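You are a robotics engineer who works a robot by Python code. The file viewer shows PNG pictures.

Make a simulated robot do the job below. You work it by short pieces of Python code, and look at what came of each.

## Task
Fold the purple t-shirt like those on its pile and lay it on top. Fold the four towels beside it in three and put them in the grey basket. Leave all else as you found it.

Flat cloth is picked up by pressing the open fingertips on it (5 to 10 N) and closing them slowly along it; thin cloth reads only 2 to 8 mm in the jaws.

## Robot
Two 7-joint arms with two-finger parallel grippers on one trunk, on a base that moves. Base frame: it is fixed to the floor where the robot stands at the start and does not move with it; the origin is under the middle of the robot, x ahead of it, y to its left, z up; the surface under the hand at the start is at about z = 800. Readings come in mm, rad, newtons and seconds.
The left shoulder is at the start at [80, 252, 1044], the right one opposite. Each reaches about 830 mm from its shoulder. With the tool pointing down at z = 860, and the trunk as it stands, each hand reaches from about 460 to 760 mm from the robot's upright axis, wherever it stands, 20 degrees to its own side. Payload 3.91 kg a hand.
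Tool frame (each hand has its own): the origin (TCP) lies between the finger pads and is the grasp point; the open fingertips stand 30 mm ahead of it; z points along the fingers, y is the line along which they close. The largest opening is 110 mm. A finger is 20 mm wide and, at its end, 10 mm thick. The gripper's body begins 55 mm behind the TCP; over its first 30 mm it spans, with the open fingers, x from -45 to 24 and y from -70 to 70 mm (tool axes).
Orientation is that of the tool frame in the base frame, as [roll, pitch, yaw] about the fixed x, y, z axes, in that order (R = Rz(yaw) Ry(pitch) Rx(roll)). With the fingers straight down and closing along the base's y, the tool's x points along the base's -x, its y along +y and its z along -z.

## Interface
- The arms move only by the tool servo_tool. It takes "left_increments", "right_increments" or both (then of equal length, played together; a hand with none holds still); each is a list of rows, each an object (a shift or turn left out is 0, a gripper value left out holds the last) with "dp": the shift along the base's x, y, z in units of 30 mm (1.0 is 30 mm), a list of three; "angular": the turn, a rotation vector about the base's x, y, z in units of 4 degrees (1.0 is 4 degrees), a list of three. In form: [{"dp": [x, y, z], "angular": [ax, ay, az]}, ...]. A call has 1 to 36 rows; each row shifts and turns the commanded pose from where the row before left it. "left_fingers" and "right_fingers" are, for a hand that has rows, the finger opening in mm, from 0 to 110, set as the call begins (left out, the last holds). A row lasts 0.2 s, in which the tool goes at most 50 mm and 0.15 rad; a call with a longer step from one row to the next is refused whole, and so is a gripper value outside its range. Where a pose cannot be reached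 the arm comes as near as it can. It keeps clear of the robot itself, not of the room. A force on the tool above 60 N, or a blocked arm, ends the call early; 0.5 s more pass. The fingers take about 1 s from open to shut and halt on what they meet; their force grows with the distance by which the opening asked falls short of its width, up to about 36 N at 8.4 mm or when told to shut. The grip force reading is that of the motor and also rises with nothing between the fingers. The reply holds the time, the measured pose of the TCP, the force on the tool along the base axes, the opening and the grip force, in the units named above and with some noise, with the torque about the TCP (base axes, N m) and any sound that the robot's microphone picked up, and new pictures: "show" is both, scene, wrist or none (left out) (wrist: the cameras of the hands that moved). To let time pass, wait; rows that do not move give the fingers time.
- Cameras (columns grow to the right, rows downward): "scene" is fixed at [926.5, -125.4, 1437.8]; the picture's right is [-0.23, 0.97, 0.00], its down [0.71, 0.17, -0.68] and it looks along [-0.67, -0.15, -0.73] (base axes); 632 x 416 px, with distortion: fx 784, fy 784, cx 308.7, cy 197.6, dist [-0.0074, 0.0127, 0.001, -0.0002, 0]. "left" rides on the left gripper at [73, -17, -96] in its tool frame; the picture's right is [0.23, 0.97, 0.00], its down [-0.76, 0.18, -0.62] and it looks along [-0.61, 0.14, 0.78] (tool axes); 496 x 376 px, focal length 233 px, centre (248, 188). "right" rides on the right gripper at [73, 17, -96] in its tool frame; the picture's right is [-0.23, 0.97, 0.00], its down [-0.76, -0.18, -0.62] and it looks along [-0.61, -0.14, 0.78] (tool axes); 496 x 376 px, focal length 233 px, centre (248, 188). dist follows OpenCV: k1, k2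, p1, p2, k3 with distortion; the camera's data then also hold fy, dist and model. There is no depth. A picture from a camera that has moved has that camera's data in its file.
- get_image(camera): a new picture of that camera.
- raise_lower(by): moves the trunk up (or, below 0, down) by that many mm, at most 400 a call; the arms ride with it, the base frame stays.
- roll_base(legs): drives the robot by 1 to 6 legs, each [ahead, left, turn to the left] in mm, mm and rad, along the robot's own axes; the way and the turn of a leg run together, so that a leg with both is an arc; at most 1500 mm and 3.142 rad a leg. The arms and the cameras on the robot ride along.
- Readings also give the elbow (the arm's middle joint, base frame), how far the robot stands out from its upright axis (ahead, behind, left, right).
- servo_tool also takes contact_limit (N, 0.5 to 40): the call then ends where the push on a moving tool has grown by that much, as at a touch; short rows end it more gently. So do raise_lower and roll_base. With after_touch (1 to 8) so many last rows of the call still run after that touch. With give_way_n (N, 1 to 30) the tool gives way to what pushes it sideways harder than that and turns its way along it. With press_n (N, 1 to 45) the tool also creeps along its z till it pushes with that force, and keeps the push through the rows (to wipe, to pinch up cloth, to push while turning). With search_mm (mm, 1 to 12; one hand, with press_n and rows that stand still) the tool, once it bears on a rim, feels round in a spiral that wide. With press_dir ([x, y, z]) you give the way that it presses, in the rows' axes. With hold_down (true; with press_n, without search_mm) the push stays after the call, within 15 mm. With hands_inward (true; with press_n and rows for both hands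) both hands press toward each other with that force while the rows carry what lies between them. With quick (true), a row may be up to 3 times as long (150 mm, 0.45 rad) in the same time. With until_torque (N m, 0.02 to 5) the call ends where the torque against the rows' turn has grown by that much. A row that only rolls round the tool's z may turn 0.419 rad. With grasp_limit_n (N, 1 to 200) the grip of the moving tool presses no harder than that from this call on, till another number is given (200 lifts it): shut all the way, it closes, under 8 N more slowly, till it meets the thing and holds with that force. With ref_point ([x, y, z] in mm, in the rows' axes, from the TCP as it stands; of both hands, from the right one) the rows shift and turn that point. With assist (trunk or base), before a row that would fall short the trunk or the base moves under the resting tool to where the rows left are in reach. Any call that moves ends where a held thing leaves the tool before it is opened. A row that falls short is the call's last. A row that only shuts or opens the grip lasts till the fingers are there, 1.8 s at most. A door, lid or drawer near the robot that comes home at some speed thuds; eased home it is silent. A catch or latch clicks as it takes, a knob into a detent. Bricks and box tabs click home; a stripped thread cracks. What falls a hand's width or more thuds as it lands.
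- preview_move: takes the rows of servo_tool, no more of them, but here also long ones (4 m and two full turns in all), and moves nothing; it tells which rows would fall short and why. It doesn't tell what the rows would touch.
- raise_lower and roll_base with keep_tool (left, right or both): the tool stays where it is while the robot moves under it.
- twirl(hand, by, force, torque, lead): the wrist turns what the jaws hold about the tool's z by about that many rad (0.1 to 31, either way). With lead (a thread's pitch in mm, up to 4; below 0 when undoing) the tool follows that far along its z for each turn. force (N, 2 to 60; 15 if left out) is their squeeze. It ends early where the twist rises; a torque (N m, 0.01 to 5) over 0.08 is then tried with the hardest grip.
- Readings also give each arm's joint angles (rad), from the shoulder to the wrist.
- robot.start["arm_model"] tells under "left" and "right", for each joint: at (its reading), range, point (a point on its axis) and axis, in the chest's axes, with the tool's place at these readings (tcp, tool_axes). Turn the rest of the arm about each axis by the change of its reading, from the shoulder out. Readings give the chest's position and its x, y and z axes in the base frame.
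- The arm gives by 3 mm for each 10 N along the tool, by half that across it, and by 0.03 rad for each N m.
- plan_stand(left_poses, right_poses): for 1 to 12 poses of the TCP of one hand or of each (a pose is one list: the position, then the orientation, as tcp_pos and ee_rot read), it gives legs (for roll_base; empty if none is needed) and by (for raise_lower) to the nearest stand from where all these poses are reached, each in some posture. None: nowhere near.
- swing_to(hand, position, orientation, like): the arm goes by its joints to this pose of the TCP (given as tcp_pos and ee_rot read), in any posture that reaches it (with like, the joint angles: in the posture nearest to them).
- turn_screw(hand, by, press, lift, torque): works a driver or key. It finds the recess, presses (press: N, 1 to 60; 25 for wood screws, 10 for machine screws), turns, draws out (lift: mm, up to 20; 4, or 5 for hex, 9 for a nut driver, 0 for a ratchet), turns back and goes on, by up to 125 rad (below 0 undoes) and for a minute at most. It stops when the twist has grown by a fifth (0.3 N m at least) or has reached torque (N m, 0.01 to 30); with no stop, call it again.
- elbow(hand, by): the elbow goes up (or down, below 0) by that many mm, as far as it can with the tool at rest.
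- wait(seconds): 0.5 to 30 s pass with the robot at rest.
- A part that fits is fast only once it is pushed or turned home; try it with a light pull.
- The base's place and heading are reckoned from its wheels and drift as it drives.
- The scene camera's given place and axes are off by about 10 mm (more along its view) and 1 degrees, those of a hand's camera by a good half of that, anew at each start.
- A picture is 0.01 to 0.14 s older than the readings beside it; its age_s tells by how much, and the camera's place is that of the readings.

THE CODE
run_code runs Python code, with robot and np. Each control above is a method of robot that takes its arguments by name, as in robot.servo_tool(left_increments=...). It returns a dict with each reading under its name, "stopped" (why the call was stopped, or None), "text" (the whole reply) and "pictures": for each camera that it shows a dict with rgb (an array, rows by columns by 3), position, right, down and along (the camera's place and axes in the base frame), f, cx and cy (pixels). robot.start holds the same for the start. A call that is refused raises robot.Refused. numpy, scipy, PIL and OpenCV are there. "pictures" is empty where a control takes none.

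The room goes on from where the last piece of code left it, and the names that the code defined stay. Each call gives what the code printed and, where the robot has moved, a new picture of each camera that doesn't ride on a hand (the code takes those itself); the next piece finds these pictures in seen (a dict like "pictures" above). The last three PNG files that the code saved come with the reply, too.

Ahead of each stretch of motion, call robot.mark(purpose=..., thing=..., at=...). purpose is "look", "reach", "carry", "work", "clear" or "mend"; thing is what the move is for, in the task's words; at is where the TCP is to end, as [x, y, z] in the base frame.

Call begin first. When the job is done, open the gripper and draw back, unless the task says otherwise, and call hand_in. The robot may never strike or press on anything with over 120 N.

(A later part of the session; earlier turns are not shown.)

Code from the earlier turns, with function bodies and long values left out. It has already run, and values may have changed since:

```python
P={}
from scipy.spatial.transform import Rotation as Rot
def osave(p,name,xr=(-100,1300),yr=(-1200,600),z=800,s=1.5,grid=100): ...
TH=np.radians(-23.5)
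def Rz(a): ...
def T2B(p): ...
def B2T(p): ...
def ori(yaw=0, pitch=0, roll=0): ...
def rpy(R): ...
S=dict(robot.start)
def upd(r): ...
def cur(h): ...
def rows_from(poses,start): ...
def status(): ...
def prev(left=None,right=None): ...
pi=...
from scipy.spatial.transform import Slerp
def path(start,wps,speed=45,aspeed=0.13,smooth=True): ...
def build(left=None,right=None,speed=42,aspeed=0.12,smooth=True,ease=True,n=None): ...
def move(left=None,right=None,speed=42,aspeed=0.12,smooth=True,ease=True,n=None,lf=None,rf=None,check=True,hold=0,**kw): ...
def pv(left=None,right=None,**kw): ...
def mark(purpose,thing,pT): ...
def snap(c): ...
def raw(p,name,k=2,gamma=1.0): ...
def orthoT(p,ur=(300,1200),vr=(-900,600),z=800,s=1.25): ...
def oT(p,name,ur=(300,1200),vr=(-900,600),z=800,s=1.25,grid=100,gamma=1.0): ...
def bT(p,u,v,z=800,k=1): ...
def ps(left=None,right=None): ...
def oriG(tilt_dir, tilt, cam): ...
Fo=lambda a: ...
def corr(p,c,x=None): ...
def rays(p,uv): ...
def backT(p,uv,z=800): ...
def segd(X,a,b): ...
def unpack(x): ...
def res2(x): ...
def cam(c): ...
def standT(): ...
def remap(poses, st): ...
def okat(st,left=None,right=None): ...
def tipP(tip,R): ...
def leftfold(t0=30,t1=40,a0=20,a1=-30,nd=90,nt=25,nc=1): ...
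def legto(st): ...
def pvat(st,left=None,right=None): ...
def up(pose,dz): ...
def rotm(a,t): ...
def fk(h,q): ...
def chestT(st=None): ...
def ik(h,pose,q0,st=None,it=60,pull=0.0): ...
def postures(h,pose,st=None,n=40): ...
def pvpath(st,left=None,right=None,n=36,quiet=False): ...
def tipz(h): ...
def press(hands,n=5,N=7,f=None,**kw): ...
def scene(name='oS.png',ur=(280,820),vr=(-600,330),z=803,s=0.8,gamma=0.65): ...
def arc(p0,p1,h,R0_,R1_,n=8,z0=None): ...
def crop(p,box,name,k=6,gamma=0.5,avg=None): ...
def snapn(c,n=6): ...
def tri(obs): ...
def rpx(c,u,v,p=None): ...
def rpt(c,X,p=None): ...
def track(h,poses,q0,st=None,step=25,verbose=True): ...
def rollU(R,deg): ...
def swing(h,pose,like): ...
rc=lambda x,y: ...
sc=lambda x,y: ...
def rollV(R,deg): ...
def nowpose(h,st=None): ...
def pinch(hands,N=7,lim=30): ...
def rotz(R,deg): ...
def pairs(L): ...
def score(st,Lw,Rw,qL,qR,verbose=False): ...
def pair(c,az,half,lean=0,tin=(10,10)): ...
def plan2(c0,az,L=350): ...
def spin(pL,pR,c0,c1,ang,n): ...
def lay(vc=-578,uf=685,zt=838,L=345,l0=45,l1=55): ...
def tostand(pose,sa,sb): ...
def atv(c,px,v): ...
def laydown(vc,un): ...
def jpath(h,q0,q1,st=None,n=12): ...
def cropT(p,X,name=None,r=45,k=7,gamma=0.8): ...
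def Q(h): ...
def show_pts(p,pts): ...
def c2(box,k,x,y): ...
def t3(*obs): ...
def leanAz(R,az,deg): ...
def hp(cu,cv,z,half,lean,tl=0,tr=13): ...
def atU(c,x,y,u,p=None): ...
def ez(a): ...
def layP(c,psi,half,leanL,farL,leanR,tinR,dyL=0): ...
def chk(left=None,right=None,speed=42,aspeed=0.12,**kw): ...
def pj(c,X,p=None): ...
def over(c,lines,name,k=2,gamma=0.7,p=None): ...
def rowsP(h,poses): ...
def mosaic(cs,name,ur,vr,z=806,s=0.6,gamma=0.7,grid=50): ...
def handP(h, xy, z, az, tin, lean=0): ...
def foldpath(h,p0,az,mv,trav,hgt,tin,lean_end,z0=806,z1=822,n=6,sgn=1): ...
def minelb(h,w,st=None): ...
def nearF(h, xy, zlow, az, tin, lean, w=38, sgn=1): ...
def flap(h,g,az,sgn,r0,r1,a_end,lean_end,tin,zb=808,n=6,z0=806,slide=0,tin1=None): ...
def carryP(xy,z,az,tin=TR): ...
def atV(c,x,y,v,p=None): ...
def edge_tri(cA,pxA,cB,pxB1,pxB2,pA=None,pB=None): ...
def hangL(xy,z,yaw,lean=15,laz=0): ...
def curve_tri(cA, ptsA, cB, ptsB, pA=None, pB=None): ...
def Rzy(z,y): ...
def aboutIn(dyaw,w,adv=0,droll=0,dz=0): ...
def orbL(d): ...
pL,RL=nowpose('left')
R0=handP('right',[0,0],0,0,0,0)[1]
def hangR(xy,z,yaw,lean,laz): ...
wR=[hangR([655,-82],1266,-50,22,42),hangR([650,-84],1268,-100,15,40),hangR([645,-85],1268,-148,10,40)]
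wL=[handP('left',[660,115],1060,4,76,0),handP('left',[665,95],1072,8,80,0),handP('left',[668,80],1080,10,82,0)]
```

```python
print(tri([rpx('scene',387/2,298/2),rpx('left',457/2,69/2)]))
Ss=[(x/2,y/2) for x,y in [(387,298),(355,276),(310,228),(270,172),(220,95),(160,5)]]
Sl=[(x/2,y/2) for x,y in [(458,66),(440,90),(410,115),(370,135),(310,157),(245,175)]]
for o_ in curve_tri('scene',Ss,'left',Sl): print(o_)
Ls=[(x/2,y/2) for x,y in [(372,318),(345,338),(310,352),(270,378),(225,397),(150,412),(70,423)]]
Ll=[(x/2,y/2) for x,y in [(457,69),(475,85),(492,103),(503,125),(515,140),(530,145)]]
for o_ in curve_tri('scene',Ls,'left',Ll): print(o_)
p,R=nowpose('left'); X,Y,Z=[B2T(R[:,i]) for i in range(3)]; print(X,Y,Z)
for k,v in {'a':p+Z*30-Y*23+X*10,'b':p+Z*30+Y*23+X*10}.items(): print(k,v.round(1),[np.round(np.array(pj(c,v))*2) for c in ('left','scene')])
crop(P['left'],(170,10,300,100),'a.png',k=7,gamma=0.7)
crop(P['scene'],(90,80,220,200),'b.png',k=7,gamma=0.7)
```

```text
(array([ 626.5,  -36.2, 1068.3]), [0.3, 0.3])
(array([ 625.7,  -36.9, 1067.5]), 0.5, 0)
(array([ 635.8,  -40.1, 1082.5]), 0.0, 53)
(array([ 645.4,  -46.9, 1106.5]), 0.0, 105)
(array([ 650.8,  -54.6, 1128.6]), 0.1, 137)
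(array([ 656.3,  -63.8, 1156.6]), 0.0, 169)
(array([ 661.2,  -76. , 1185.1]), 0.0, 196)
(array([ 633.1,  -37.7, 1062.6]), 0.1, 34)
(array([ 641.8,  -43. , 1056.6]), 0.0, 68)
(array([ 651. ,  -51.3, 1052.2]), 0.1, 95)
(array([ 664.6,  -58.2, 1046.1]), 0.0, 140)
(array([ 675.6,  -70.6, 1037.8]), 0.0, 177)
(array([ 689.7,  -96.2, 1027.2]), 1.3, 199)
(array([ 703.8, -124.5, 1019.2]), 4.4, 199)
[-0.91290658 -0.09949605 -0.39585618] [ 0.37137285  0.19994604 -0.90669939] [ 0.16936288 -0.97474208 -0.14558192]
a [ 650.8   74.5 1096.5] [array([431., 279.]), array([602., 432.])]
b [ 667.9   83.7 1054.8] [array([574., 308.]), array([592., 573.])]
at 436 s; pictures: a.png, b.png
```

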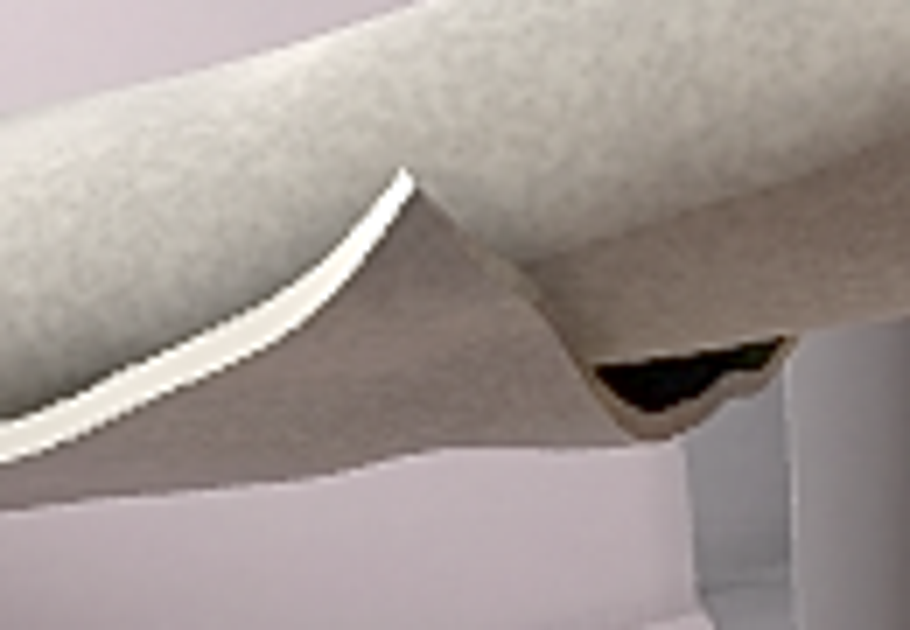

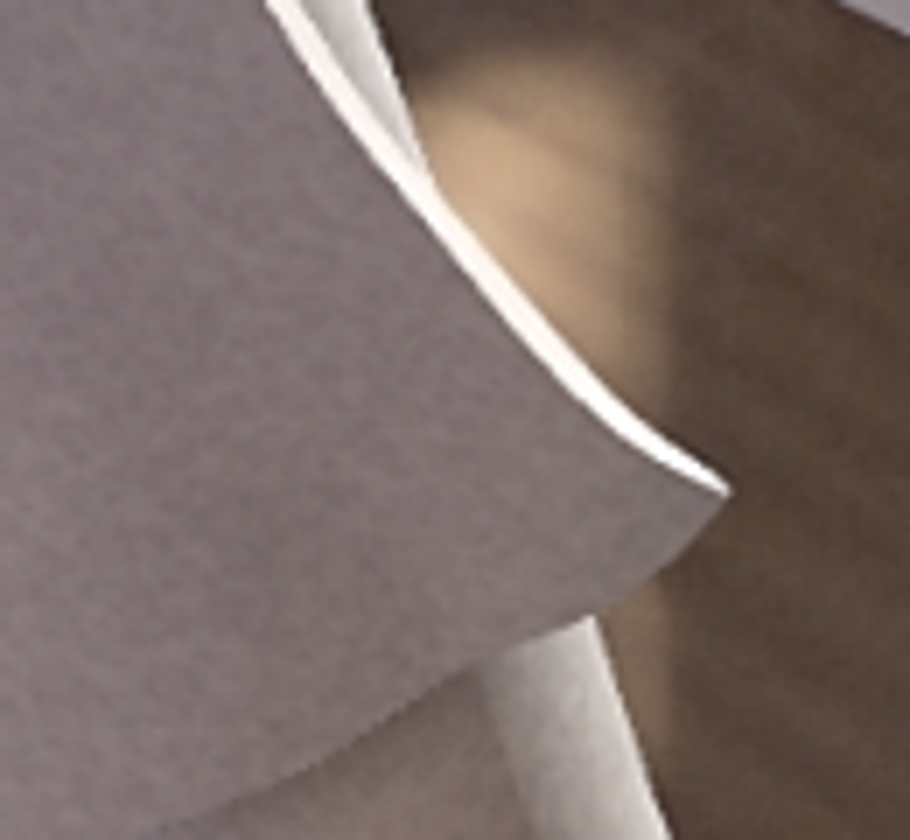

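```python
print(TH)
import types
used=set()
for n,f in list(globals().items()):
    if isinstance(f,types.FunctionType):
        def names(co):
            s=set(co.co_names)
            for c_ in co.co_consts:
                if isinstance(c_,types.CodeType): s|=names(c_)
            return s
        for g in names(f.__code__):
            if g in globals() and not isinstance(globals()[g],(types.FunctionType,types.ModuleType,type)): used.add((g,n))
from collections import defaultdict
dd=defaultdict(list)
for g,n in used: dd[g].append(n)
for g in sorted(dd): print(g,dd[g][:8])
```

```text
-0.41015237421866746
CAL ['corr']
HALF ['lay', 'laydown']
HIST ['snap']
MD ['fk', 'score', 'postures', 'ik']
P ['snap', 'cam', 'snapn']
R ['aboutIn']
R0 ['ori', 'hangR']
RL ['orbL']
S ['status', 'standT', 'snap', 'pinch', 'upd', 'press', 'ps', 'Q']
SOFF ['pj', 'rpt', 'rpx']
TH ['ik', 'ori', 'B2T', 'ps', 'chestT', 'T2B', 'build', 'orthoT']
TIN ['laydown', 'lay']
TO ['res2']
Z0 ['press']
pL ['orbL']
pi ['arc', 'foldpath']
piv ['aboutIn', 'orbL']
res ['res2']
rng ['postures']
robot ['snapn', 'move', 'ps', 'press', 'swing', 'chk', 'snap', 'pv']
at 436 s; pictures: none, as the robot has not moved
```

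```python
RD_R=R0.copy(); R0=np.diag([-1.,1,-1]); print(np.abs(handP('right',[0,0],0,0,0,0)[1]-RD_R).max(),pi,B2T(handP('left',[0,0],0,10,82)[1][:,0]))
def hangR(xy,z,yaw,lean,laz): return tipP(np.r_[xy,z],leanAz(rotz(RD_R,yaw),laz,lean))
A_=np.array([626.5,-36.2,1068.3]); s_=np.array([645.4,-46.9,1106.5])-A_; l_=np.array([651,-51.3,1052.2])-A_
n_=np.cross(s_,l_); n_/=np.linalg.norm(n_); print('normal',n_, 'angle',np.degrees(np.arccos(s_@l_/np.linalg.norm(s_)/np.linalg.norm(l_))))
# bundle outline
for x,y in [(296,200),(350,340),(385,450),(430,570)]:
    print((x,y),[bT(P['scene'],x/2,y/2,z).round(0)[:2] for z in (1100,1060,1000,900)])
for x,y in [(250,80),(350,45),(440,28),(505,0),(495,108),(560,113)]:
    print((x,y),[atV('left',x/2,y/2,v) for v in (-60,-80,-100)])
```

```text
0.0 0 [ 0.02416716 -0.13705875  0.99026807]
normal [ 0.51695233  0.85586393 -0.01603809] angle 89.62041939799232
(296, 200) [array([638., -73.]), array([ 607., -112.]), array([ 561., -170.]), array([ 484., -267.])]
(350, 340) [array([676., -13.]), array([650., -45.]), array([610., -92.]), array([ 544., -171.])]
(385, 450) [array([703.,  26.]), array([680.,  -1.]), array([645., -42.]), array([ 586., -110.])]
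(430, 570) [array([727.,  64.]), array([707.,  42.]), array([676.,   8.]), array([625., -49.])]
(250, 80) [array([ 618.,  -60., 1159.]), array([ 622.,  -80., 1164.]), array([ 626., -100., 1170.])]
(350, 45) [array([ 614.,  -60., 1111.]), array([ 617.,  -80., 1113.]), array([ 621., -100., 1115.])]
(440, 28) [array([ 615.,  -60., 1071.]), array([ 619.,  -80., 1070.]), array([ 622., -100., 1068.])]
(505, 0) [array([ 611.,  -60., 1040.]), array([ 614.,  -80., 1037.]), array([ 617., -100., 1033.])]
(495, 108) [array([ 652.,  -60., 1051.]), array([ 659.,  -80., 1049.]), array([ 665., -100., 1046.])]
(560, 113) [array([ 662.,  -60., 1018.]), array([ 669.,  -80., 1013.]), array([ 676., -100., 1007.])]
at 436 s; pictures: none, as the robot has not moved
```

```python
Rr=Rz(np.radians(-30)); ax=np.array([645,-85,0])
A1=ax+Rr@(A_-ax); lh=Rr@l_/np.linalg.norm(l_); sh=Rr@s_/np.linalg.norm(s_); nh=Rr@n_
Rl=Rzy(lh,np.cross(lh,sh)); print(A1,lh,B2T(Rl[:,0]))
pre=tipP(A1-lh*42+sh*13+nh*8,Rl)
pL,RL=nowpose('left')
mid=((pL+pre[0])/2+[-10,12,0],Slerp([0,1],Rot.from_matrix([RL,Rl]))(0.55).as_matrix())
_=track('left',[mid,pre,tipP(A1+lh*28+sh*13+nh*8,Rl)],Q('left'))
r=move(left=[mid,pre],right=[hangR([645,-85],1268,-172,10,40),hangR([645,-85],1268,-178,10,40)],speed=42,aspeed=0.14,hold=4,lf=28)
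status(); snap('scene'); snap('left'); raw(P['left'],'a.png',k=2,gamma=0.7); raw(P['scene'],'c.png',k=2,gamma=0.7)
```

```text
[ 653.37853003  -33.4879603  1068.3       ] [ 0.41446163 -0.76802406 -0.48822187] [ 0.24799393 -0.4208525   0.87257216]
  [ 1.43  1.03 -0.81  2.03 -1.32  0.65 -1.31] err 0 elb [ 346.  444. 1053.] wr [ 559.  242. 1149.]
  [ 1.73  0.87 -0.99  2.05 -1.64  0.91  0.07] err 0 elb [ 405.  409. 1090.] wr [ 555.  166. 1207.]
  [ 1.71  0.7  -1.08  1.94 -1.79  0.86  0.11] err 0 elb [ 439.  365. 1072.] wr [ 584.  112. 1173.]
t 442.2 stopped None base [74.6, -119.2, -0.41] trunk [-406.0, 109.0] out [580.0, 290.0, 560.0, 320.0]
left T [ 633.2   19.9 1115. ] F [0.2 0.3 0.3] w 28.1 g 0.1 q [1.682, 0.845, -0.923, 2.054, -1.655, 0.956, 0.07] elb [ 408.  403. 1078.]
right T [ 641.   -88.4 1297.9] F [-0.6  0.2 -0.4] w 2.4 g 35.8 q [2.826, 0.045, -1.859, 0.93, -0.826, 1.696, 2.417] elb [ 418. -320. 1375.]
at 442 s; pictures: scene, a.png, c.png
```

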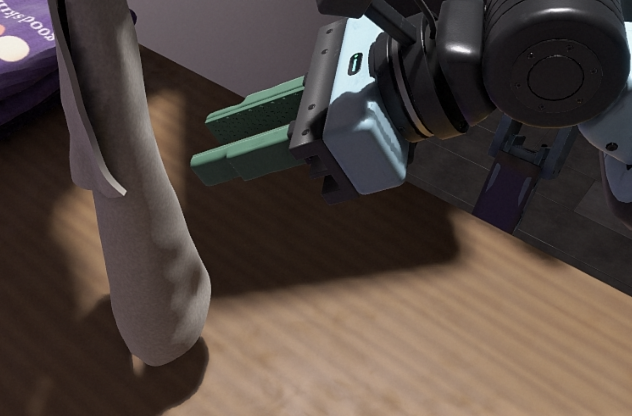

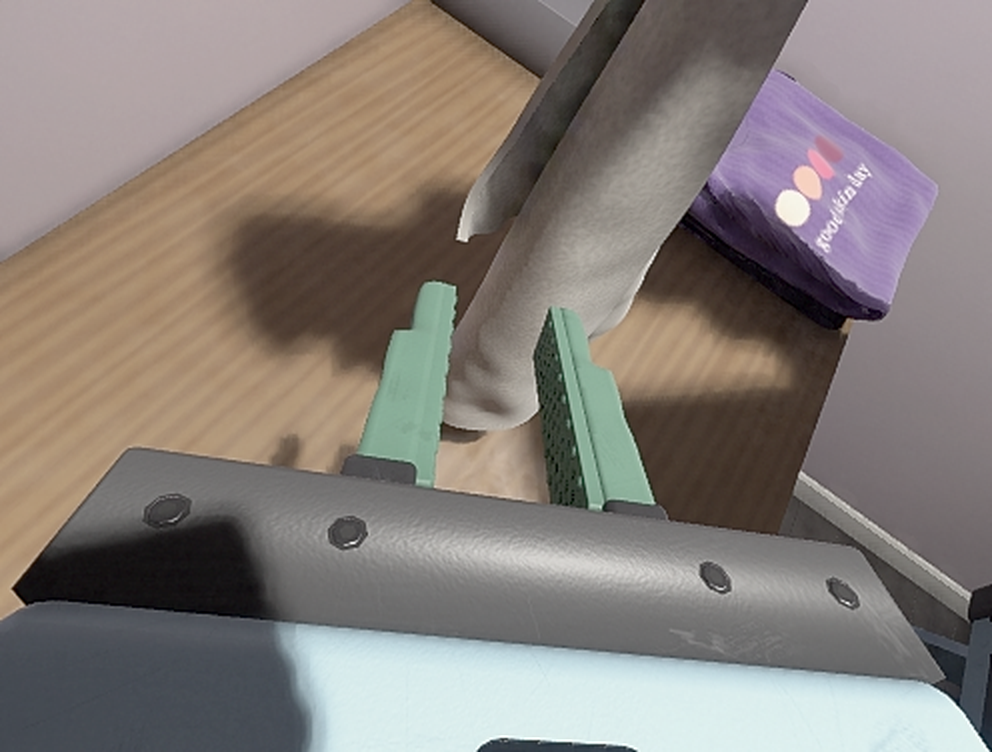

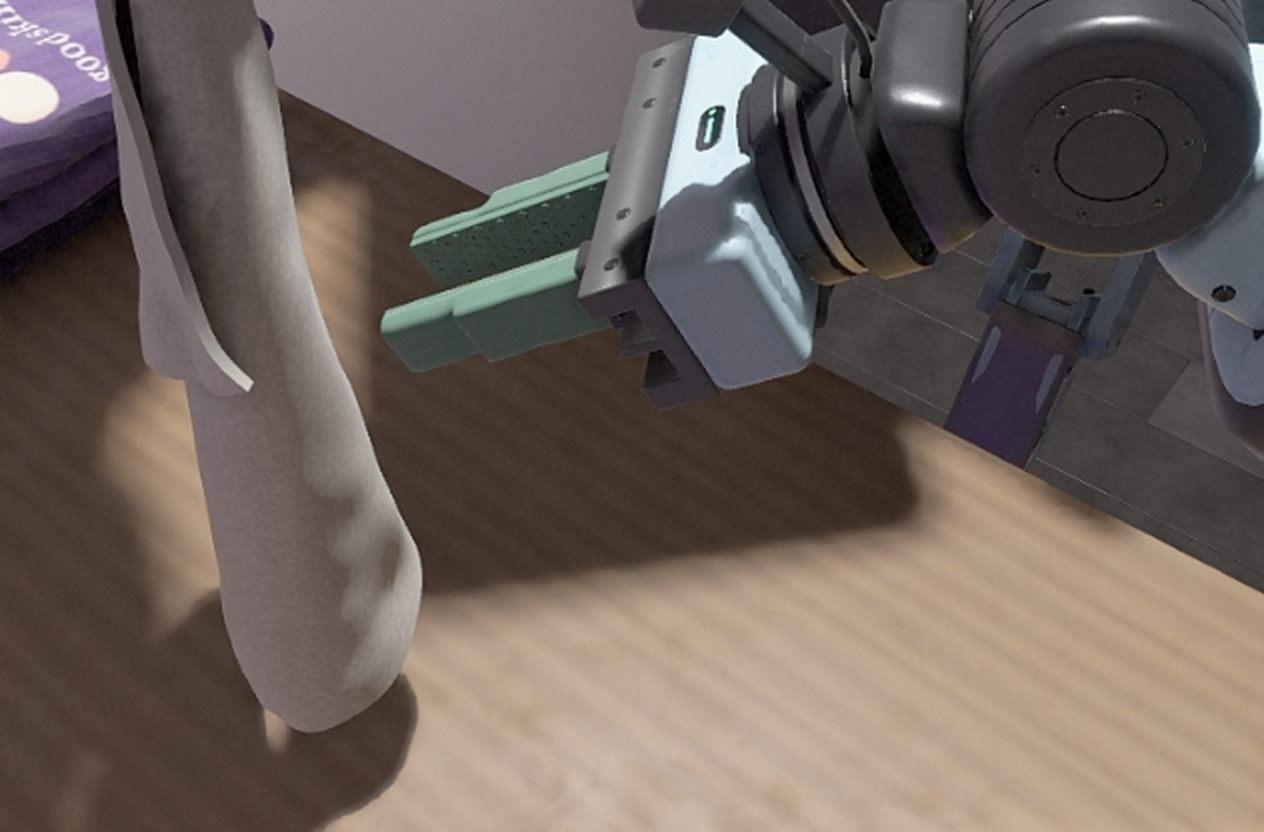

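```python
upd(robot.wait(seconds=0.5)); snap('scene'); snap('left')
p,R=nowpose('left'); X,Y,Z=[B2T(R[:,i]) for i in range(3)]; w=S['left_width']+2
T_={'-Y+X':p+Z*30-Y*w/2+X*9,'-Y-X':p+Z*30-Y*w/2-X*9,'+Y+X':p+Z*30+Y*w/2+X*9,'+Y-X':p+Z*30+Y*w/2-X*9}
for k,v in T_.items(): print(k,v.round(1),[np.round(np.array(pj(c,v))*2) for c in ('left','scene')])
crop(P['left'],(190,20,320,200),'a.png',k=5,gamma=0.7)
crop(P['scene'],(50,80,250,220),'b.png',k=5,gamma=0.7)
```

```text
-Y+X [6.6100e+02 3.0000e-01 1.1079e+03] [array([457., 287.]), array([385., 315.])]
-Y-X [ 656.5    7.9 1092.2] [array([447., 335.]), array([419., 354.])]
+Y+X [ 634.6  -14.1 1108.3] [array([551., 306.]), array([409., 247.])]
+Y-X [ 630.1   -6.5 1092.7] [array([535., 351.]), array([440., 287.])]
at 443 s; pictures: scene, a.png, b.png
```

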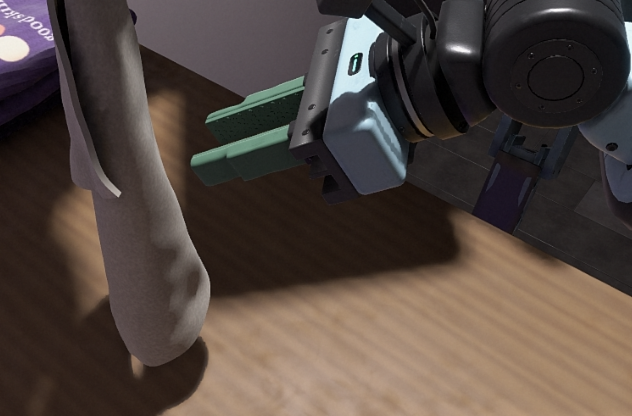

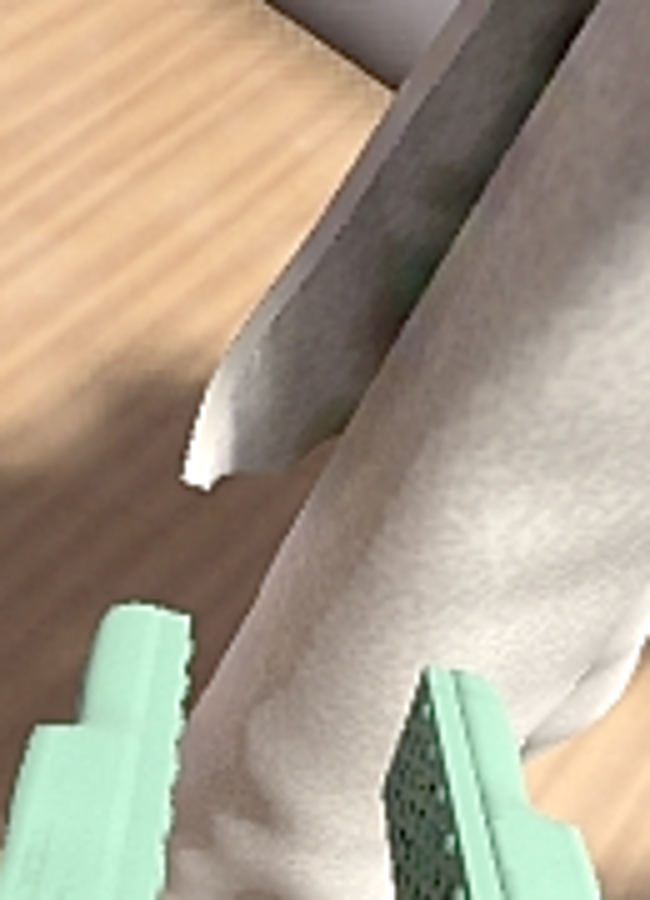

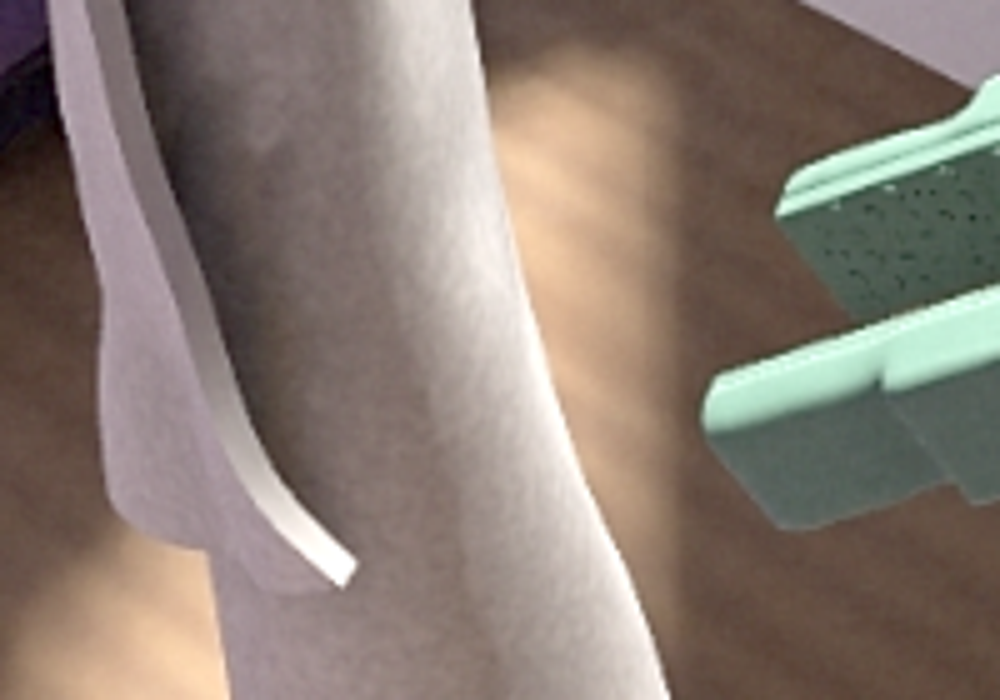

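```python
tip=p+Z*30
def H(x): return np.array([(x-tip)@X,(x-tip)@Y,(x-tip)@Z]).round(1)
cA,e=tri([rpx('left',229.4,117),rpx('scene',120,195)]); print(cA,e,H(cA))
fl=lambda L:[(190+x/5,20+y/5) for x,y in L]; fs=lambda L:[(50+x/5,80+y/5) for x,y in L]
for o_ in curve_tri('left',fl([(212,400),(250,330),(330,220),(400,110)]),'scene',fs([(350,575),(290,510),(245,440),(190,290),(140,150),(110,20)])): print('short',o_,H(o_[0]))
for o_ in curve_tri('left',fl([(250,470),(285,468),(340,433)]),'scene',fs([(345,585),(300,595),(260,585),(200,548),(120,520)])): print('long',o_,H(o_[0]))
for x,y in [(300,500),(340,433),(420,300)]:
    o_,d=rpx('left',190+x/5,20+y/5); print([H(o_+d*t) for t in (190,210,230,250)])
```

```text
[ 686.5  -45.2 1067.5] [0.5, 0.5] [ -0.6 -16.2  65.3]
short (array([ 689.9,  -50.9, 1081.7]), 0.0, 51) [ 15.  -16.2  64.1]
short (array([ 689.3,  -57. , 1092.6]), 0.1, 89) [ 27.  -12.6  63.2]
short (array([ 685.4,  -66.2, 1110.2]), 0.1, 130) [45.2 -4.5 60. ]
short (array([ 682.7,  -72.3, 1126.1]), 0.1, 168) [61.   1.  55.8]
long (array([ 686.9,  -67.3, 1052.3]), 0.0, 87) [-4.4 -6.1 89.9]
long (array([ 683.9,  -77.4, 1046.6]), 0.0, 105) [-5.8  1.3 99.2]
long (array([ 682.8,  -99.8, 1039.1]), 0.0, 155) [ -3.1  12.9 119.6]
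[array([ 5.4,  0.6, 54.7]), array([-2. ,  2.8, 74. ]), array([-9.4,  5. , 93.4]), array([-16.8,   7.3, 112.7])]
[array([15.3,  5. , 61.3]), array([ 9. ,  7.7, 81.4]), array([  2.6,  10.4, 101.4]), array([ -3.7,  13.1, 121.5])]
[array([35. , 14. , 74.5]), array([30.8, 17.7, 95.9]), array([ 26.5,  21.3, 117.4]), array([ 22.2,  25. , 138.8])]
at 443 s; pictures: none, as the robot has not moved
```

```python
a=np.radians(18); Zn=Z*np.cos(a)+Y*np.sin(a); Yn=Y*np.cos(a)-Z*np.sin(a); Rn=Rzy(Zn,Yn)
tg=tip+X*8-Y*17.8+Z*90.6
r=move(left=[tipP(tg-Zn*55+Y*3,Rn),tipP(tg-Zn*32,Rn)],speed=22,hold=3)
snap('scene'); snap('left'); status()
crop(P['left'],(190,20,320,200),'a.png',k=5,gamma=0.7)
crop(P['scene'],(50,80,250,260),'b.png',k=5,gamma=0.7)
```

```text
t 444.4 stopped None base [74.6, -119.2, -0.41] trunk [-406.0, 109.0] out [630.0, 290.0, 500.0, 320.0]
left T [ 692.8  -13.  1091.3] F [0.  0.4 0.3] w 28.1 g 0.0 q [1.665, 0.595, -0.901, 1.581, -1.279, 1.098, -0.45] elb [ 454.  338. 1057.]
right T [ 641.   -88.4 1297.9] F [-0.5  0.2 -0.4] w 2.4 g 36.0 q [2.826, 0.045, -1.859, 0.93, -0.826, 1.696, 2.417] elb [ 418. -320. 1375.]
at 444 s; pictures: scene, a.png, b.png
```

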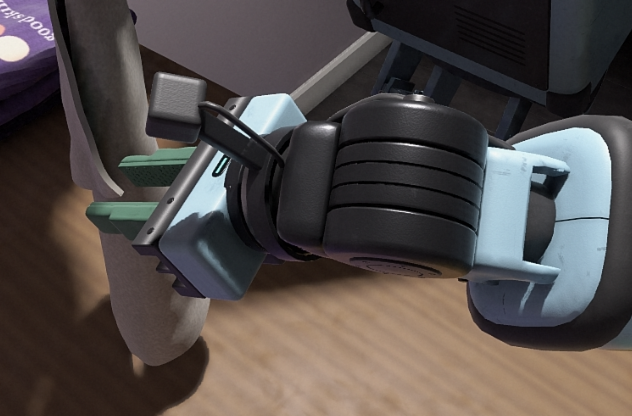

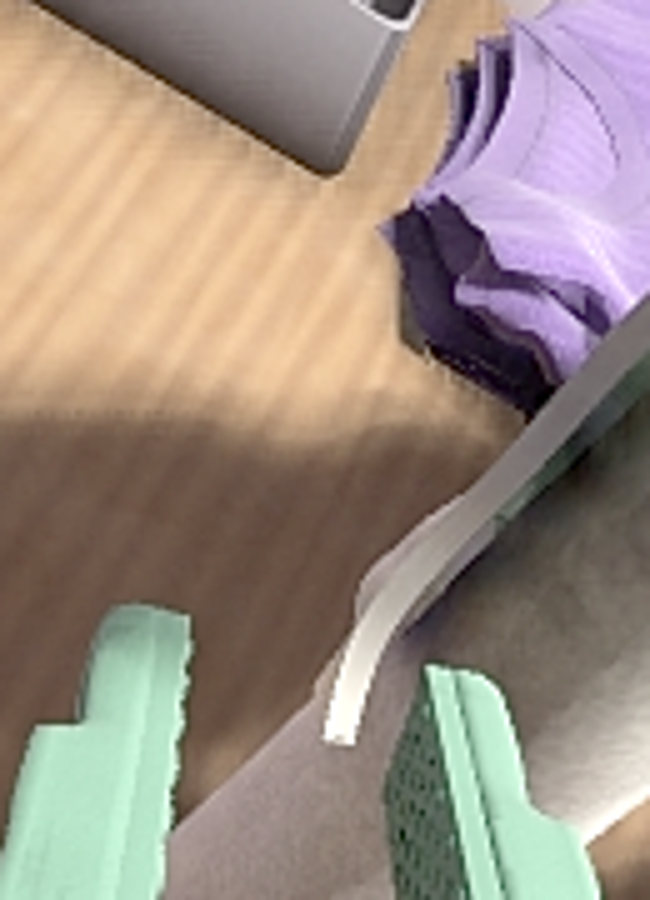

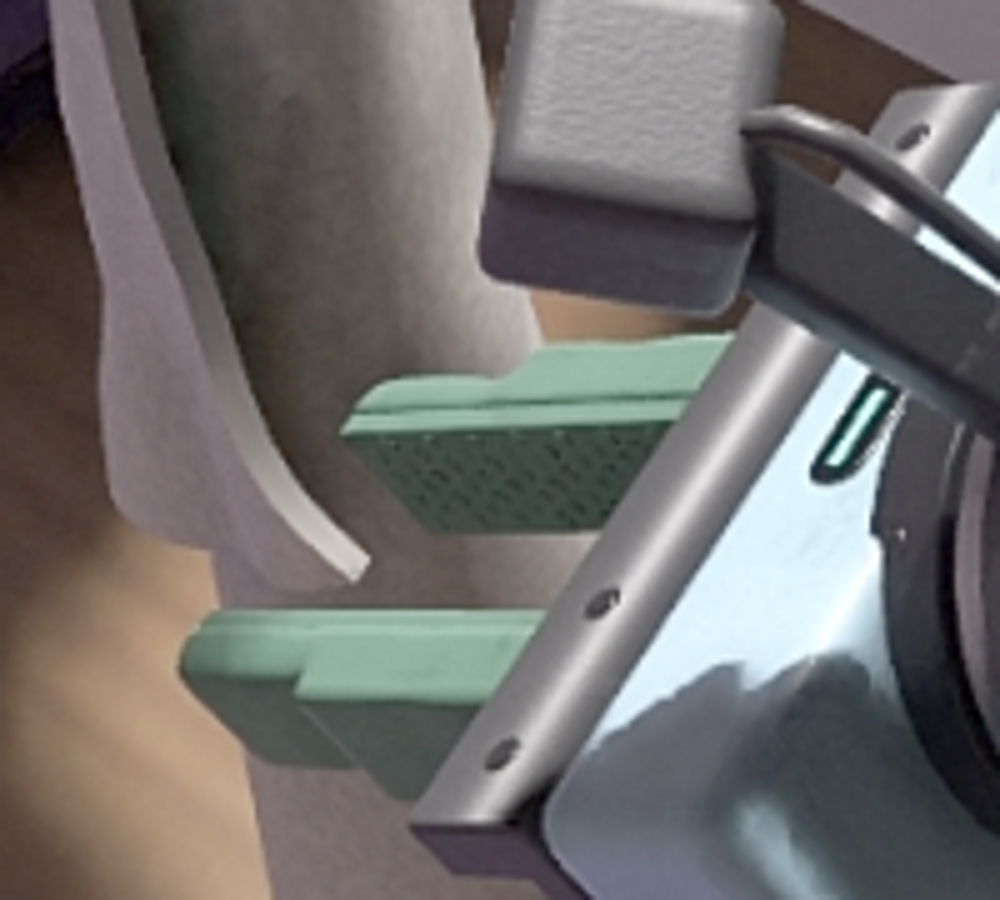

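```python
r=move(left=[tipP(tg-Yn*1.5+X*1+Zn*1,Rn)],n=3,ease=False,hold=0)
snap('left'); crop(P['left'],(190,20,320,220),'a.png',k=4,gamma=0.7)
r=move(left=[tipP(tg+Yn*4+X*1+Zn*2,Rn)],n=2,ease=False,hold=3,lf=0,grasp_limit_n=200)
snap('left'); crop(P['left'],(190,20,320,220),'b.png',k=4,gamma=0.7); status()
```

```text
t 446.7 stopped None base [74.6, -119.2, -0.41] trunk [-406.0, 109.0] out [630.0, 290.0, 480.0, 320.0]
left T [ 694.2  -43.  1077.7] F [0.2 0.3 0.3] w 2.2 g 35.7 q [1.66, 0.536, -0.935, 1.569, -1.328, 1.056, -0.428] elb [ 462.  320. 1051.]
right T [ 641.1  -88.5 1297.9] F [-0.5  0.2 -0.3] w 2.4 g 36.3 q [2.826, 0.045, -1.859, 0.93, -0.826, 1.696, 2.417] elb [ 418. -320. 1375.]
at 447 s; pictures: scene, a.png, b.png
```

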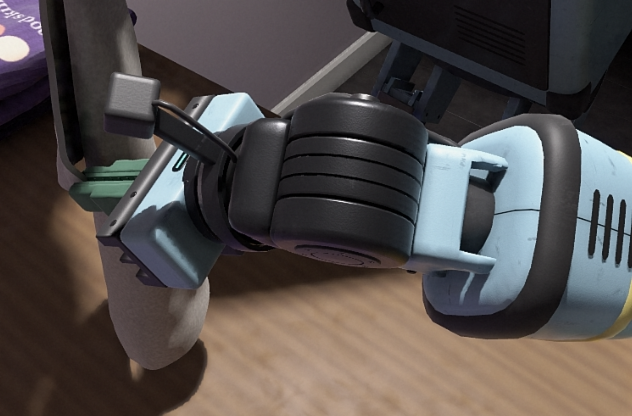

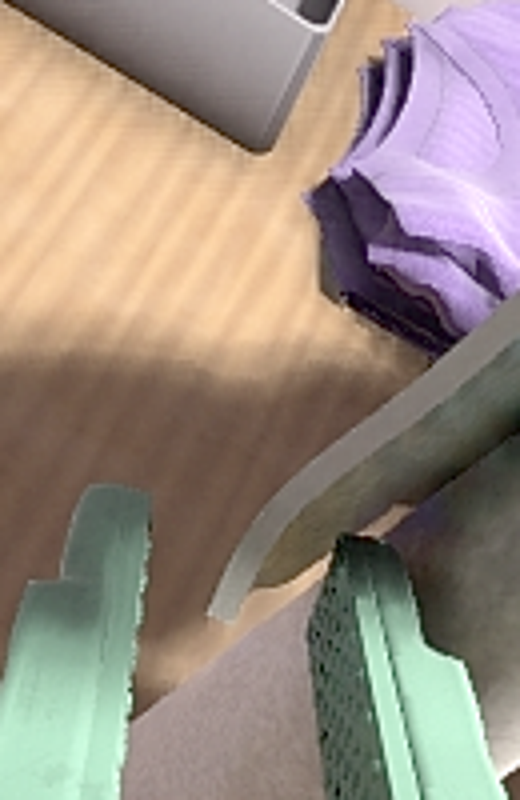

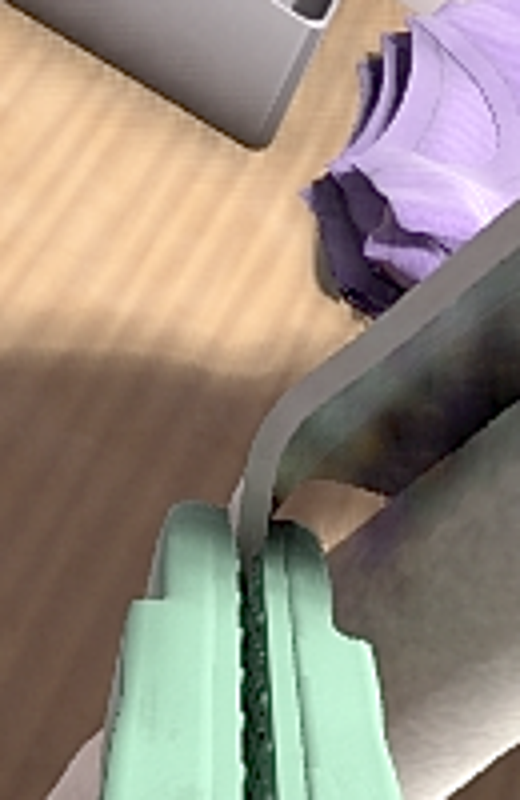

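```python
def PR(u,z,lean,tin=12,half=104,vc=-80,az=0):
    c=np.array([u,vc]); e=ez(az+90)[:2]
    return handP('left',c+e*half,z,az,tin,lean),handP('right',c-e*half,z,az,tin,lean)
def trans(u,z,lean,tin,half=104,vc=-80,n=6):
    (pl,Rl),(pr,Rr)=nowpose('left'),nowpose('right'); tl,tr=tipz('left'),tipz('right')
    L1,R1=PR(u,z,lean,tin,half,vc); tl1=L1[0]+B2T(L1[1][:,2])*30; tr1=R1[0]+B2T(R1[1][:,2])*30
    d0,d1=tl-tr,tl1-tr1; wl=[];wr=[]
    for k in range(1,n+1):
        s=k/n; d=d0*(1-s)+d1*s; d*= (np.linalg.norm(d0)*(1-s)+np.linalg.norm(d1)*s-22*np.sin(np.pi*s))/np.linalg.norm(d)
        r_=tr*(1-s)+tr1*s
        Rr_=leanAz(hangR([0,0],0,-178*(1-s),10*(1-s),40)[1],90,tin*s); Rr_=leanAz(Rr_,0,lean*s) if k<n else R1[1]
        wr.append(tipP(r_,Rr_)); wl.append(tipP(r_+d,Slerp([0,1],Rot.from_matrix([Rl,L1[1]]))(s).as_matrix()))
    return wl,wr
for u,lean,tin in ((400,0,12),(400,-5,25),(430,0,20),(460,0,15)):
    wl,wr=trans(u,1200,lean,tin); print(u,lean,tin); chk(wl,wr,aspeed=0.14)
    _=track('left',wl[-1:],Q('left'))
```

```text
400 0 12
  [ 2.37  0.57 -0.94  2.12 -0.87  1.84  0.24] err 0 elb [ 446.  331. 1258.] wr [ 400.   70. 1415.]
400 -5 25
  [ 2.24  0.7  -0.85  2.16 -0.85  1.69  0.19] err 0 elb [ 436.  367. 1219.] wr [ 418.  117. 1399.]
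430 0 20
  [ 2.29  0.65 -0.91  2.09 -0.94  1.77  0.12] err 0 elb [ 442.  353. 1232.] wr [ 430.   99. 1407.]
460 0 15
  [ 2.31  0.59 -0.98  1.98 -0.99  1.85  0.05] err 0 elb [ 450.  337. 1240.] wr [ 460.   81. 1413.]
at 448 s; pictures: scene
```

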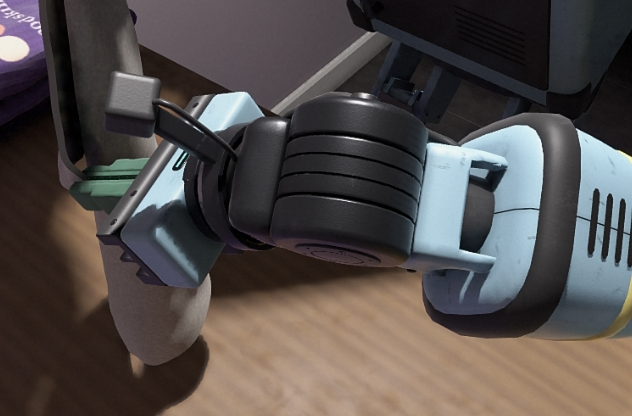

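```python
for u,lean,tin in ((400,0,12),(400,-5,25),(420,-8,22),(430,0,20),(460,0,15)):
    wl,wr=trans(u,1200,lean,tin); print(u,lean,tin, chk(wl,wr,aspeed=0.14)[:600])
```

```text
400 0 12 right hand would fall short: row 15, 16, 17, 18, 19, 20, 21, 22, 23, 24 (row 15: the arm would meet the robot's body; short by 12.0 mm and 0.14 rad; the last pose is in reach with the trunk moved by 50.0 mm; with assist the robot looks for a place from which the rows are in reach)
400 -5 25 every row is in reach
420 -8 22 every row is in reach
430 0 20 every row is in reach
460 0 15 every row is in reach
at 448 s; pictures: scene
```

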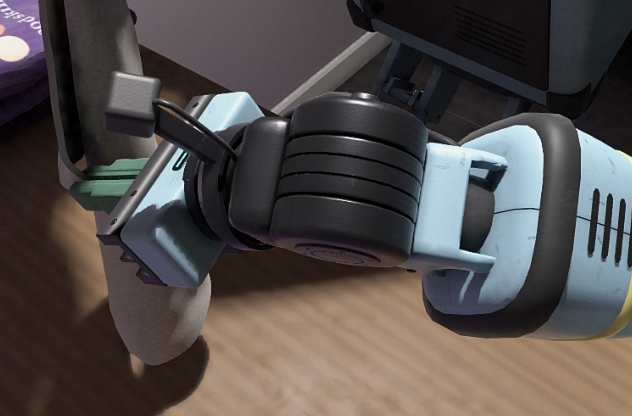

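```python
wl,wr=trans(405,1208,-5,25)
for k in range(6):
    s=(k+1)/6; dz=60*(s-s**3)
    wl[k]=up(wl[k],dz); wr[k]=up(wr[k],dz)
print(chk(wl,wr,aspeed=0.14)[:300])
mark('work','white towel',[405,-80,1235])
r=move(wl,wr,aspeed=0.14,hold=3); status()
snap('left'); raw(P['left'],'a.png',k=2,gamma=0.7); snap('scene'); raw(P['scene'],'c.png',k=2,gamma=0.7)
```

```text
right hand would fall short: row 14, 15, 16, 17, 18, 19, 20, 21, 22, 23, 24 (row 14: the arm would meet the robot's body; short by 12.0 mm and 0.14 rad; another posture of the arm reaches the last pose; with assist the robot looks for a place from which the rows are in reach)
right hand would fall short: row 14, 15, 16, 17, 18, 19, 20, 21, 22, 23, 24 (row 14: the arm would meet the robot's body; short by 12.0 mm and 0.14 rad; another posture of the arm reaches the last pose; with assist the robot looks for a place from which the rows are in reach)
Traceback (most recent call last):
  File "code211", line 7, in <module>
    r=move(wl,wr,aspeed=0.14,hold=3); status()
  File "code5", line 42, in move
    if check!='warn': raise RuntimeError('not in reach')
                      ^^^^^^^^^^^^^^^^^^^^^^^^^^^^^^^^^^
RuntimeError: not in reach
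at 448 s; pictures: scene
```

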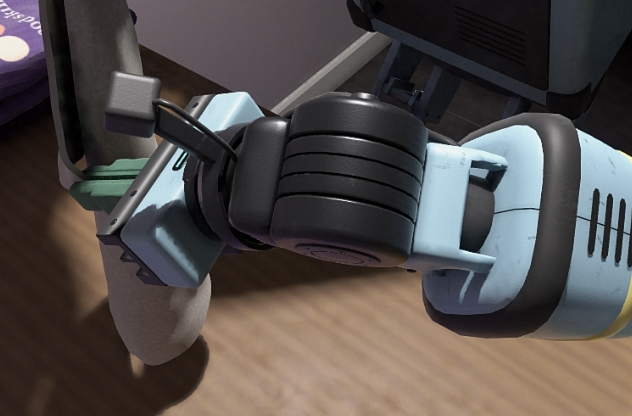

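```python
wl,wr=trans(408,1208,-5,25)
for k in range(6):
    s=(k+1)/6; off=np.array([237*(s-s**2.2),-70*(s**0.6-s),50*(s-s**3)])
    wl[k]=(wl[k][0]+off,wl[k][1]); wr[k]=(wr[k][0]+off,wr[k][1])
t=chk(wl,wr,aspeed=0.14); print(t[:300])
if 'every' in t:
    r=move(wl,wr,aspeed=0.14,hold=3); status()
    snap('left'); raw(P['left'],'a.png',k=2,gamma=0.7); snap('scene'); raw(P['scene'],'c.png',k=2,gamma=0.7)
```

```text
every row is in reach
t 453.8 stopped None base [74.6, -119.2, -0.41] trunk [-406.0, 109.0] out [400.0, 290.0, 520.0, 540.0]
left T [ 409.2   36.4 1234.8] F [ 0.1  0.  -0.2] w 2.2 g 35.8 q [2.251, 0.689, -0.859, 2.122, -0.852, 1.702, 0.168] elb [ 437.  364. 1223.]
right T [ 410.6 -197.  1235.2] F [-0.6  0.3  0. ] w 2.4 g 36.1 q [2.45, 0.778, -1.105, 2.119, -0.777, 1.566, 0.052] elb [ 407. -548. 1261.]
at 454 s; pictures: scene, a.png, c.png
```

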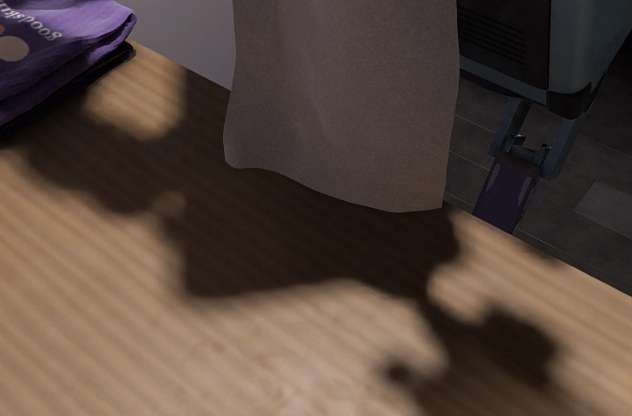

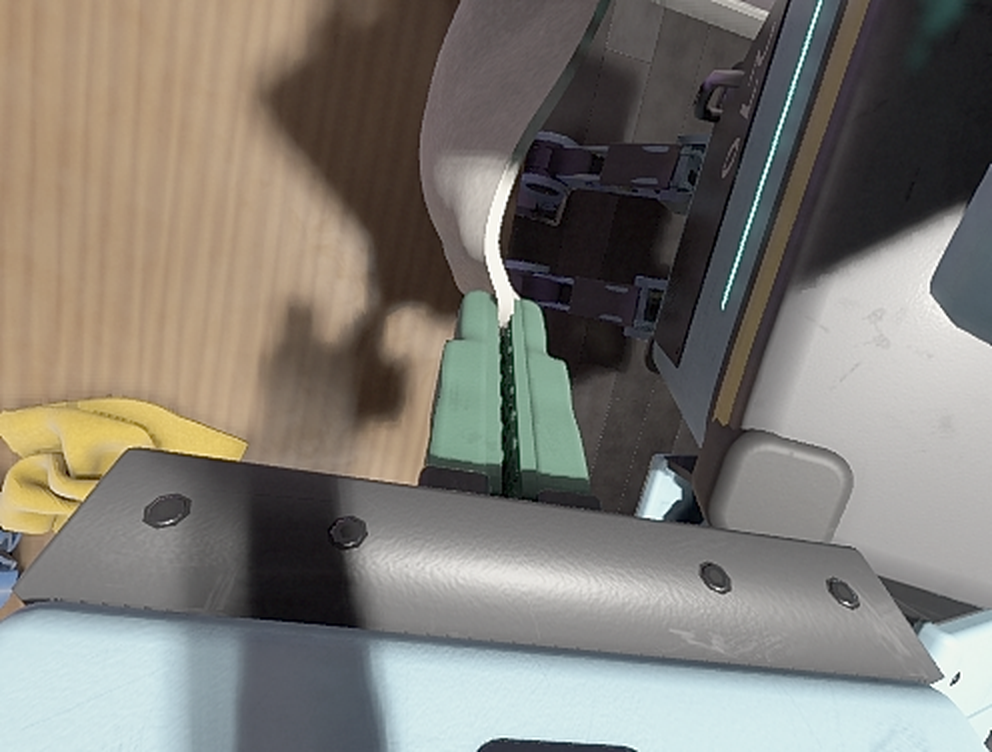

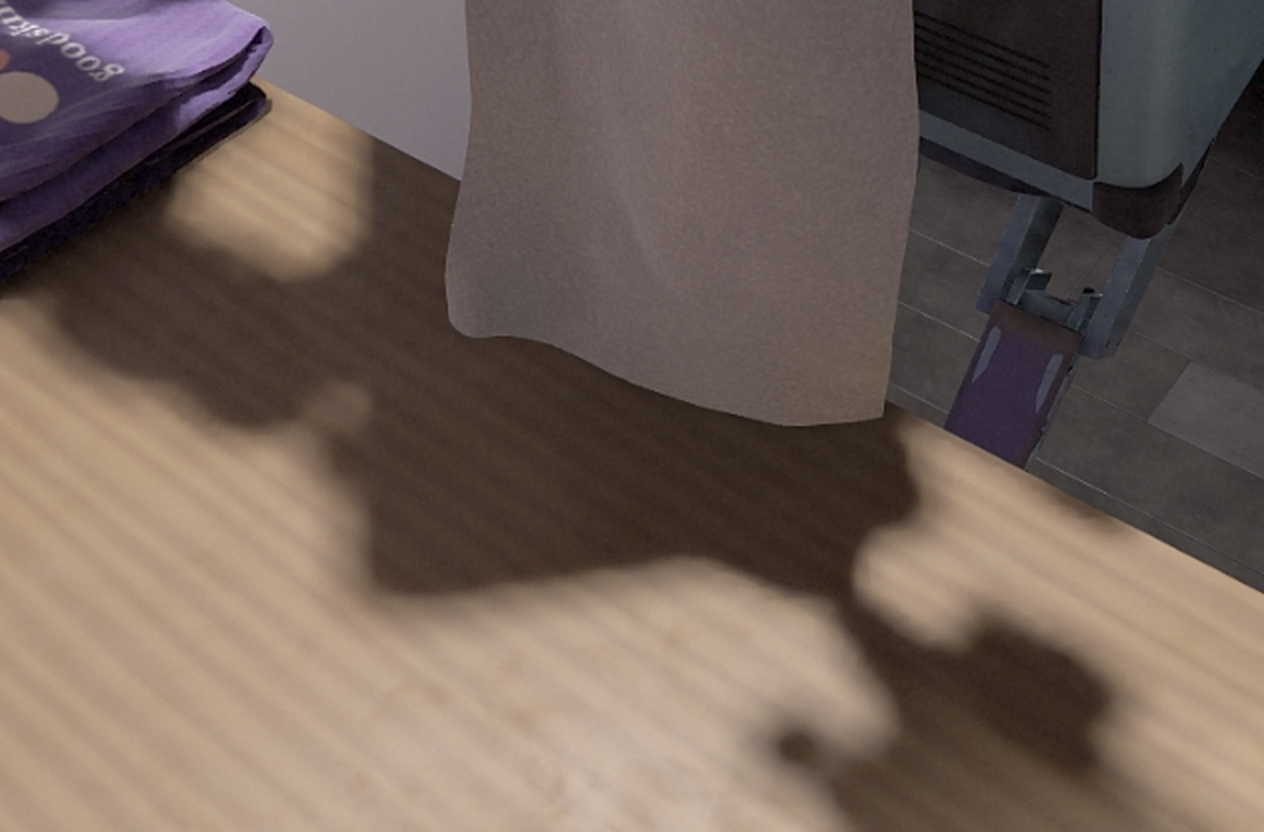

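```python
for c in ['scene','left','right']: snap(c)
raw(P['right'],'a.png',k=2,gamma=0.7); raw(P['left'],'b.png',k=2,gamma=0.7); raw(P['scene'],'c.png',k=2,gamma=0.7)
for x,y in [(884,416),(790,426),(640,385),(520,338),(465,335)]:
    print([atU('scene',x/2,y/2,u) for u in (380,410,440)])
```

```text
[array([380.,  47., 850.]), array([410.,  60., 884.]), array([440.,  72., 918.])]
[array([380.,  -5., 807.]), array([410.,  11., 844.]), array([440.,  26., 881.])]
[array([ 380., -104.,  775.]), array([410., -83., 813.]), array([440., -62., 852.])]
[array([ 380., -195.,  758.]), array([ 410., -169.,  798.]), array([ 440., -142.,  837.])]
[array([ 380., -242.,  732.]), array([ 410., -213.,  774.]), array([ 440., -183.,  815.])]
at 457 s; pictures: a.png, b.png, c.png
```

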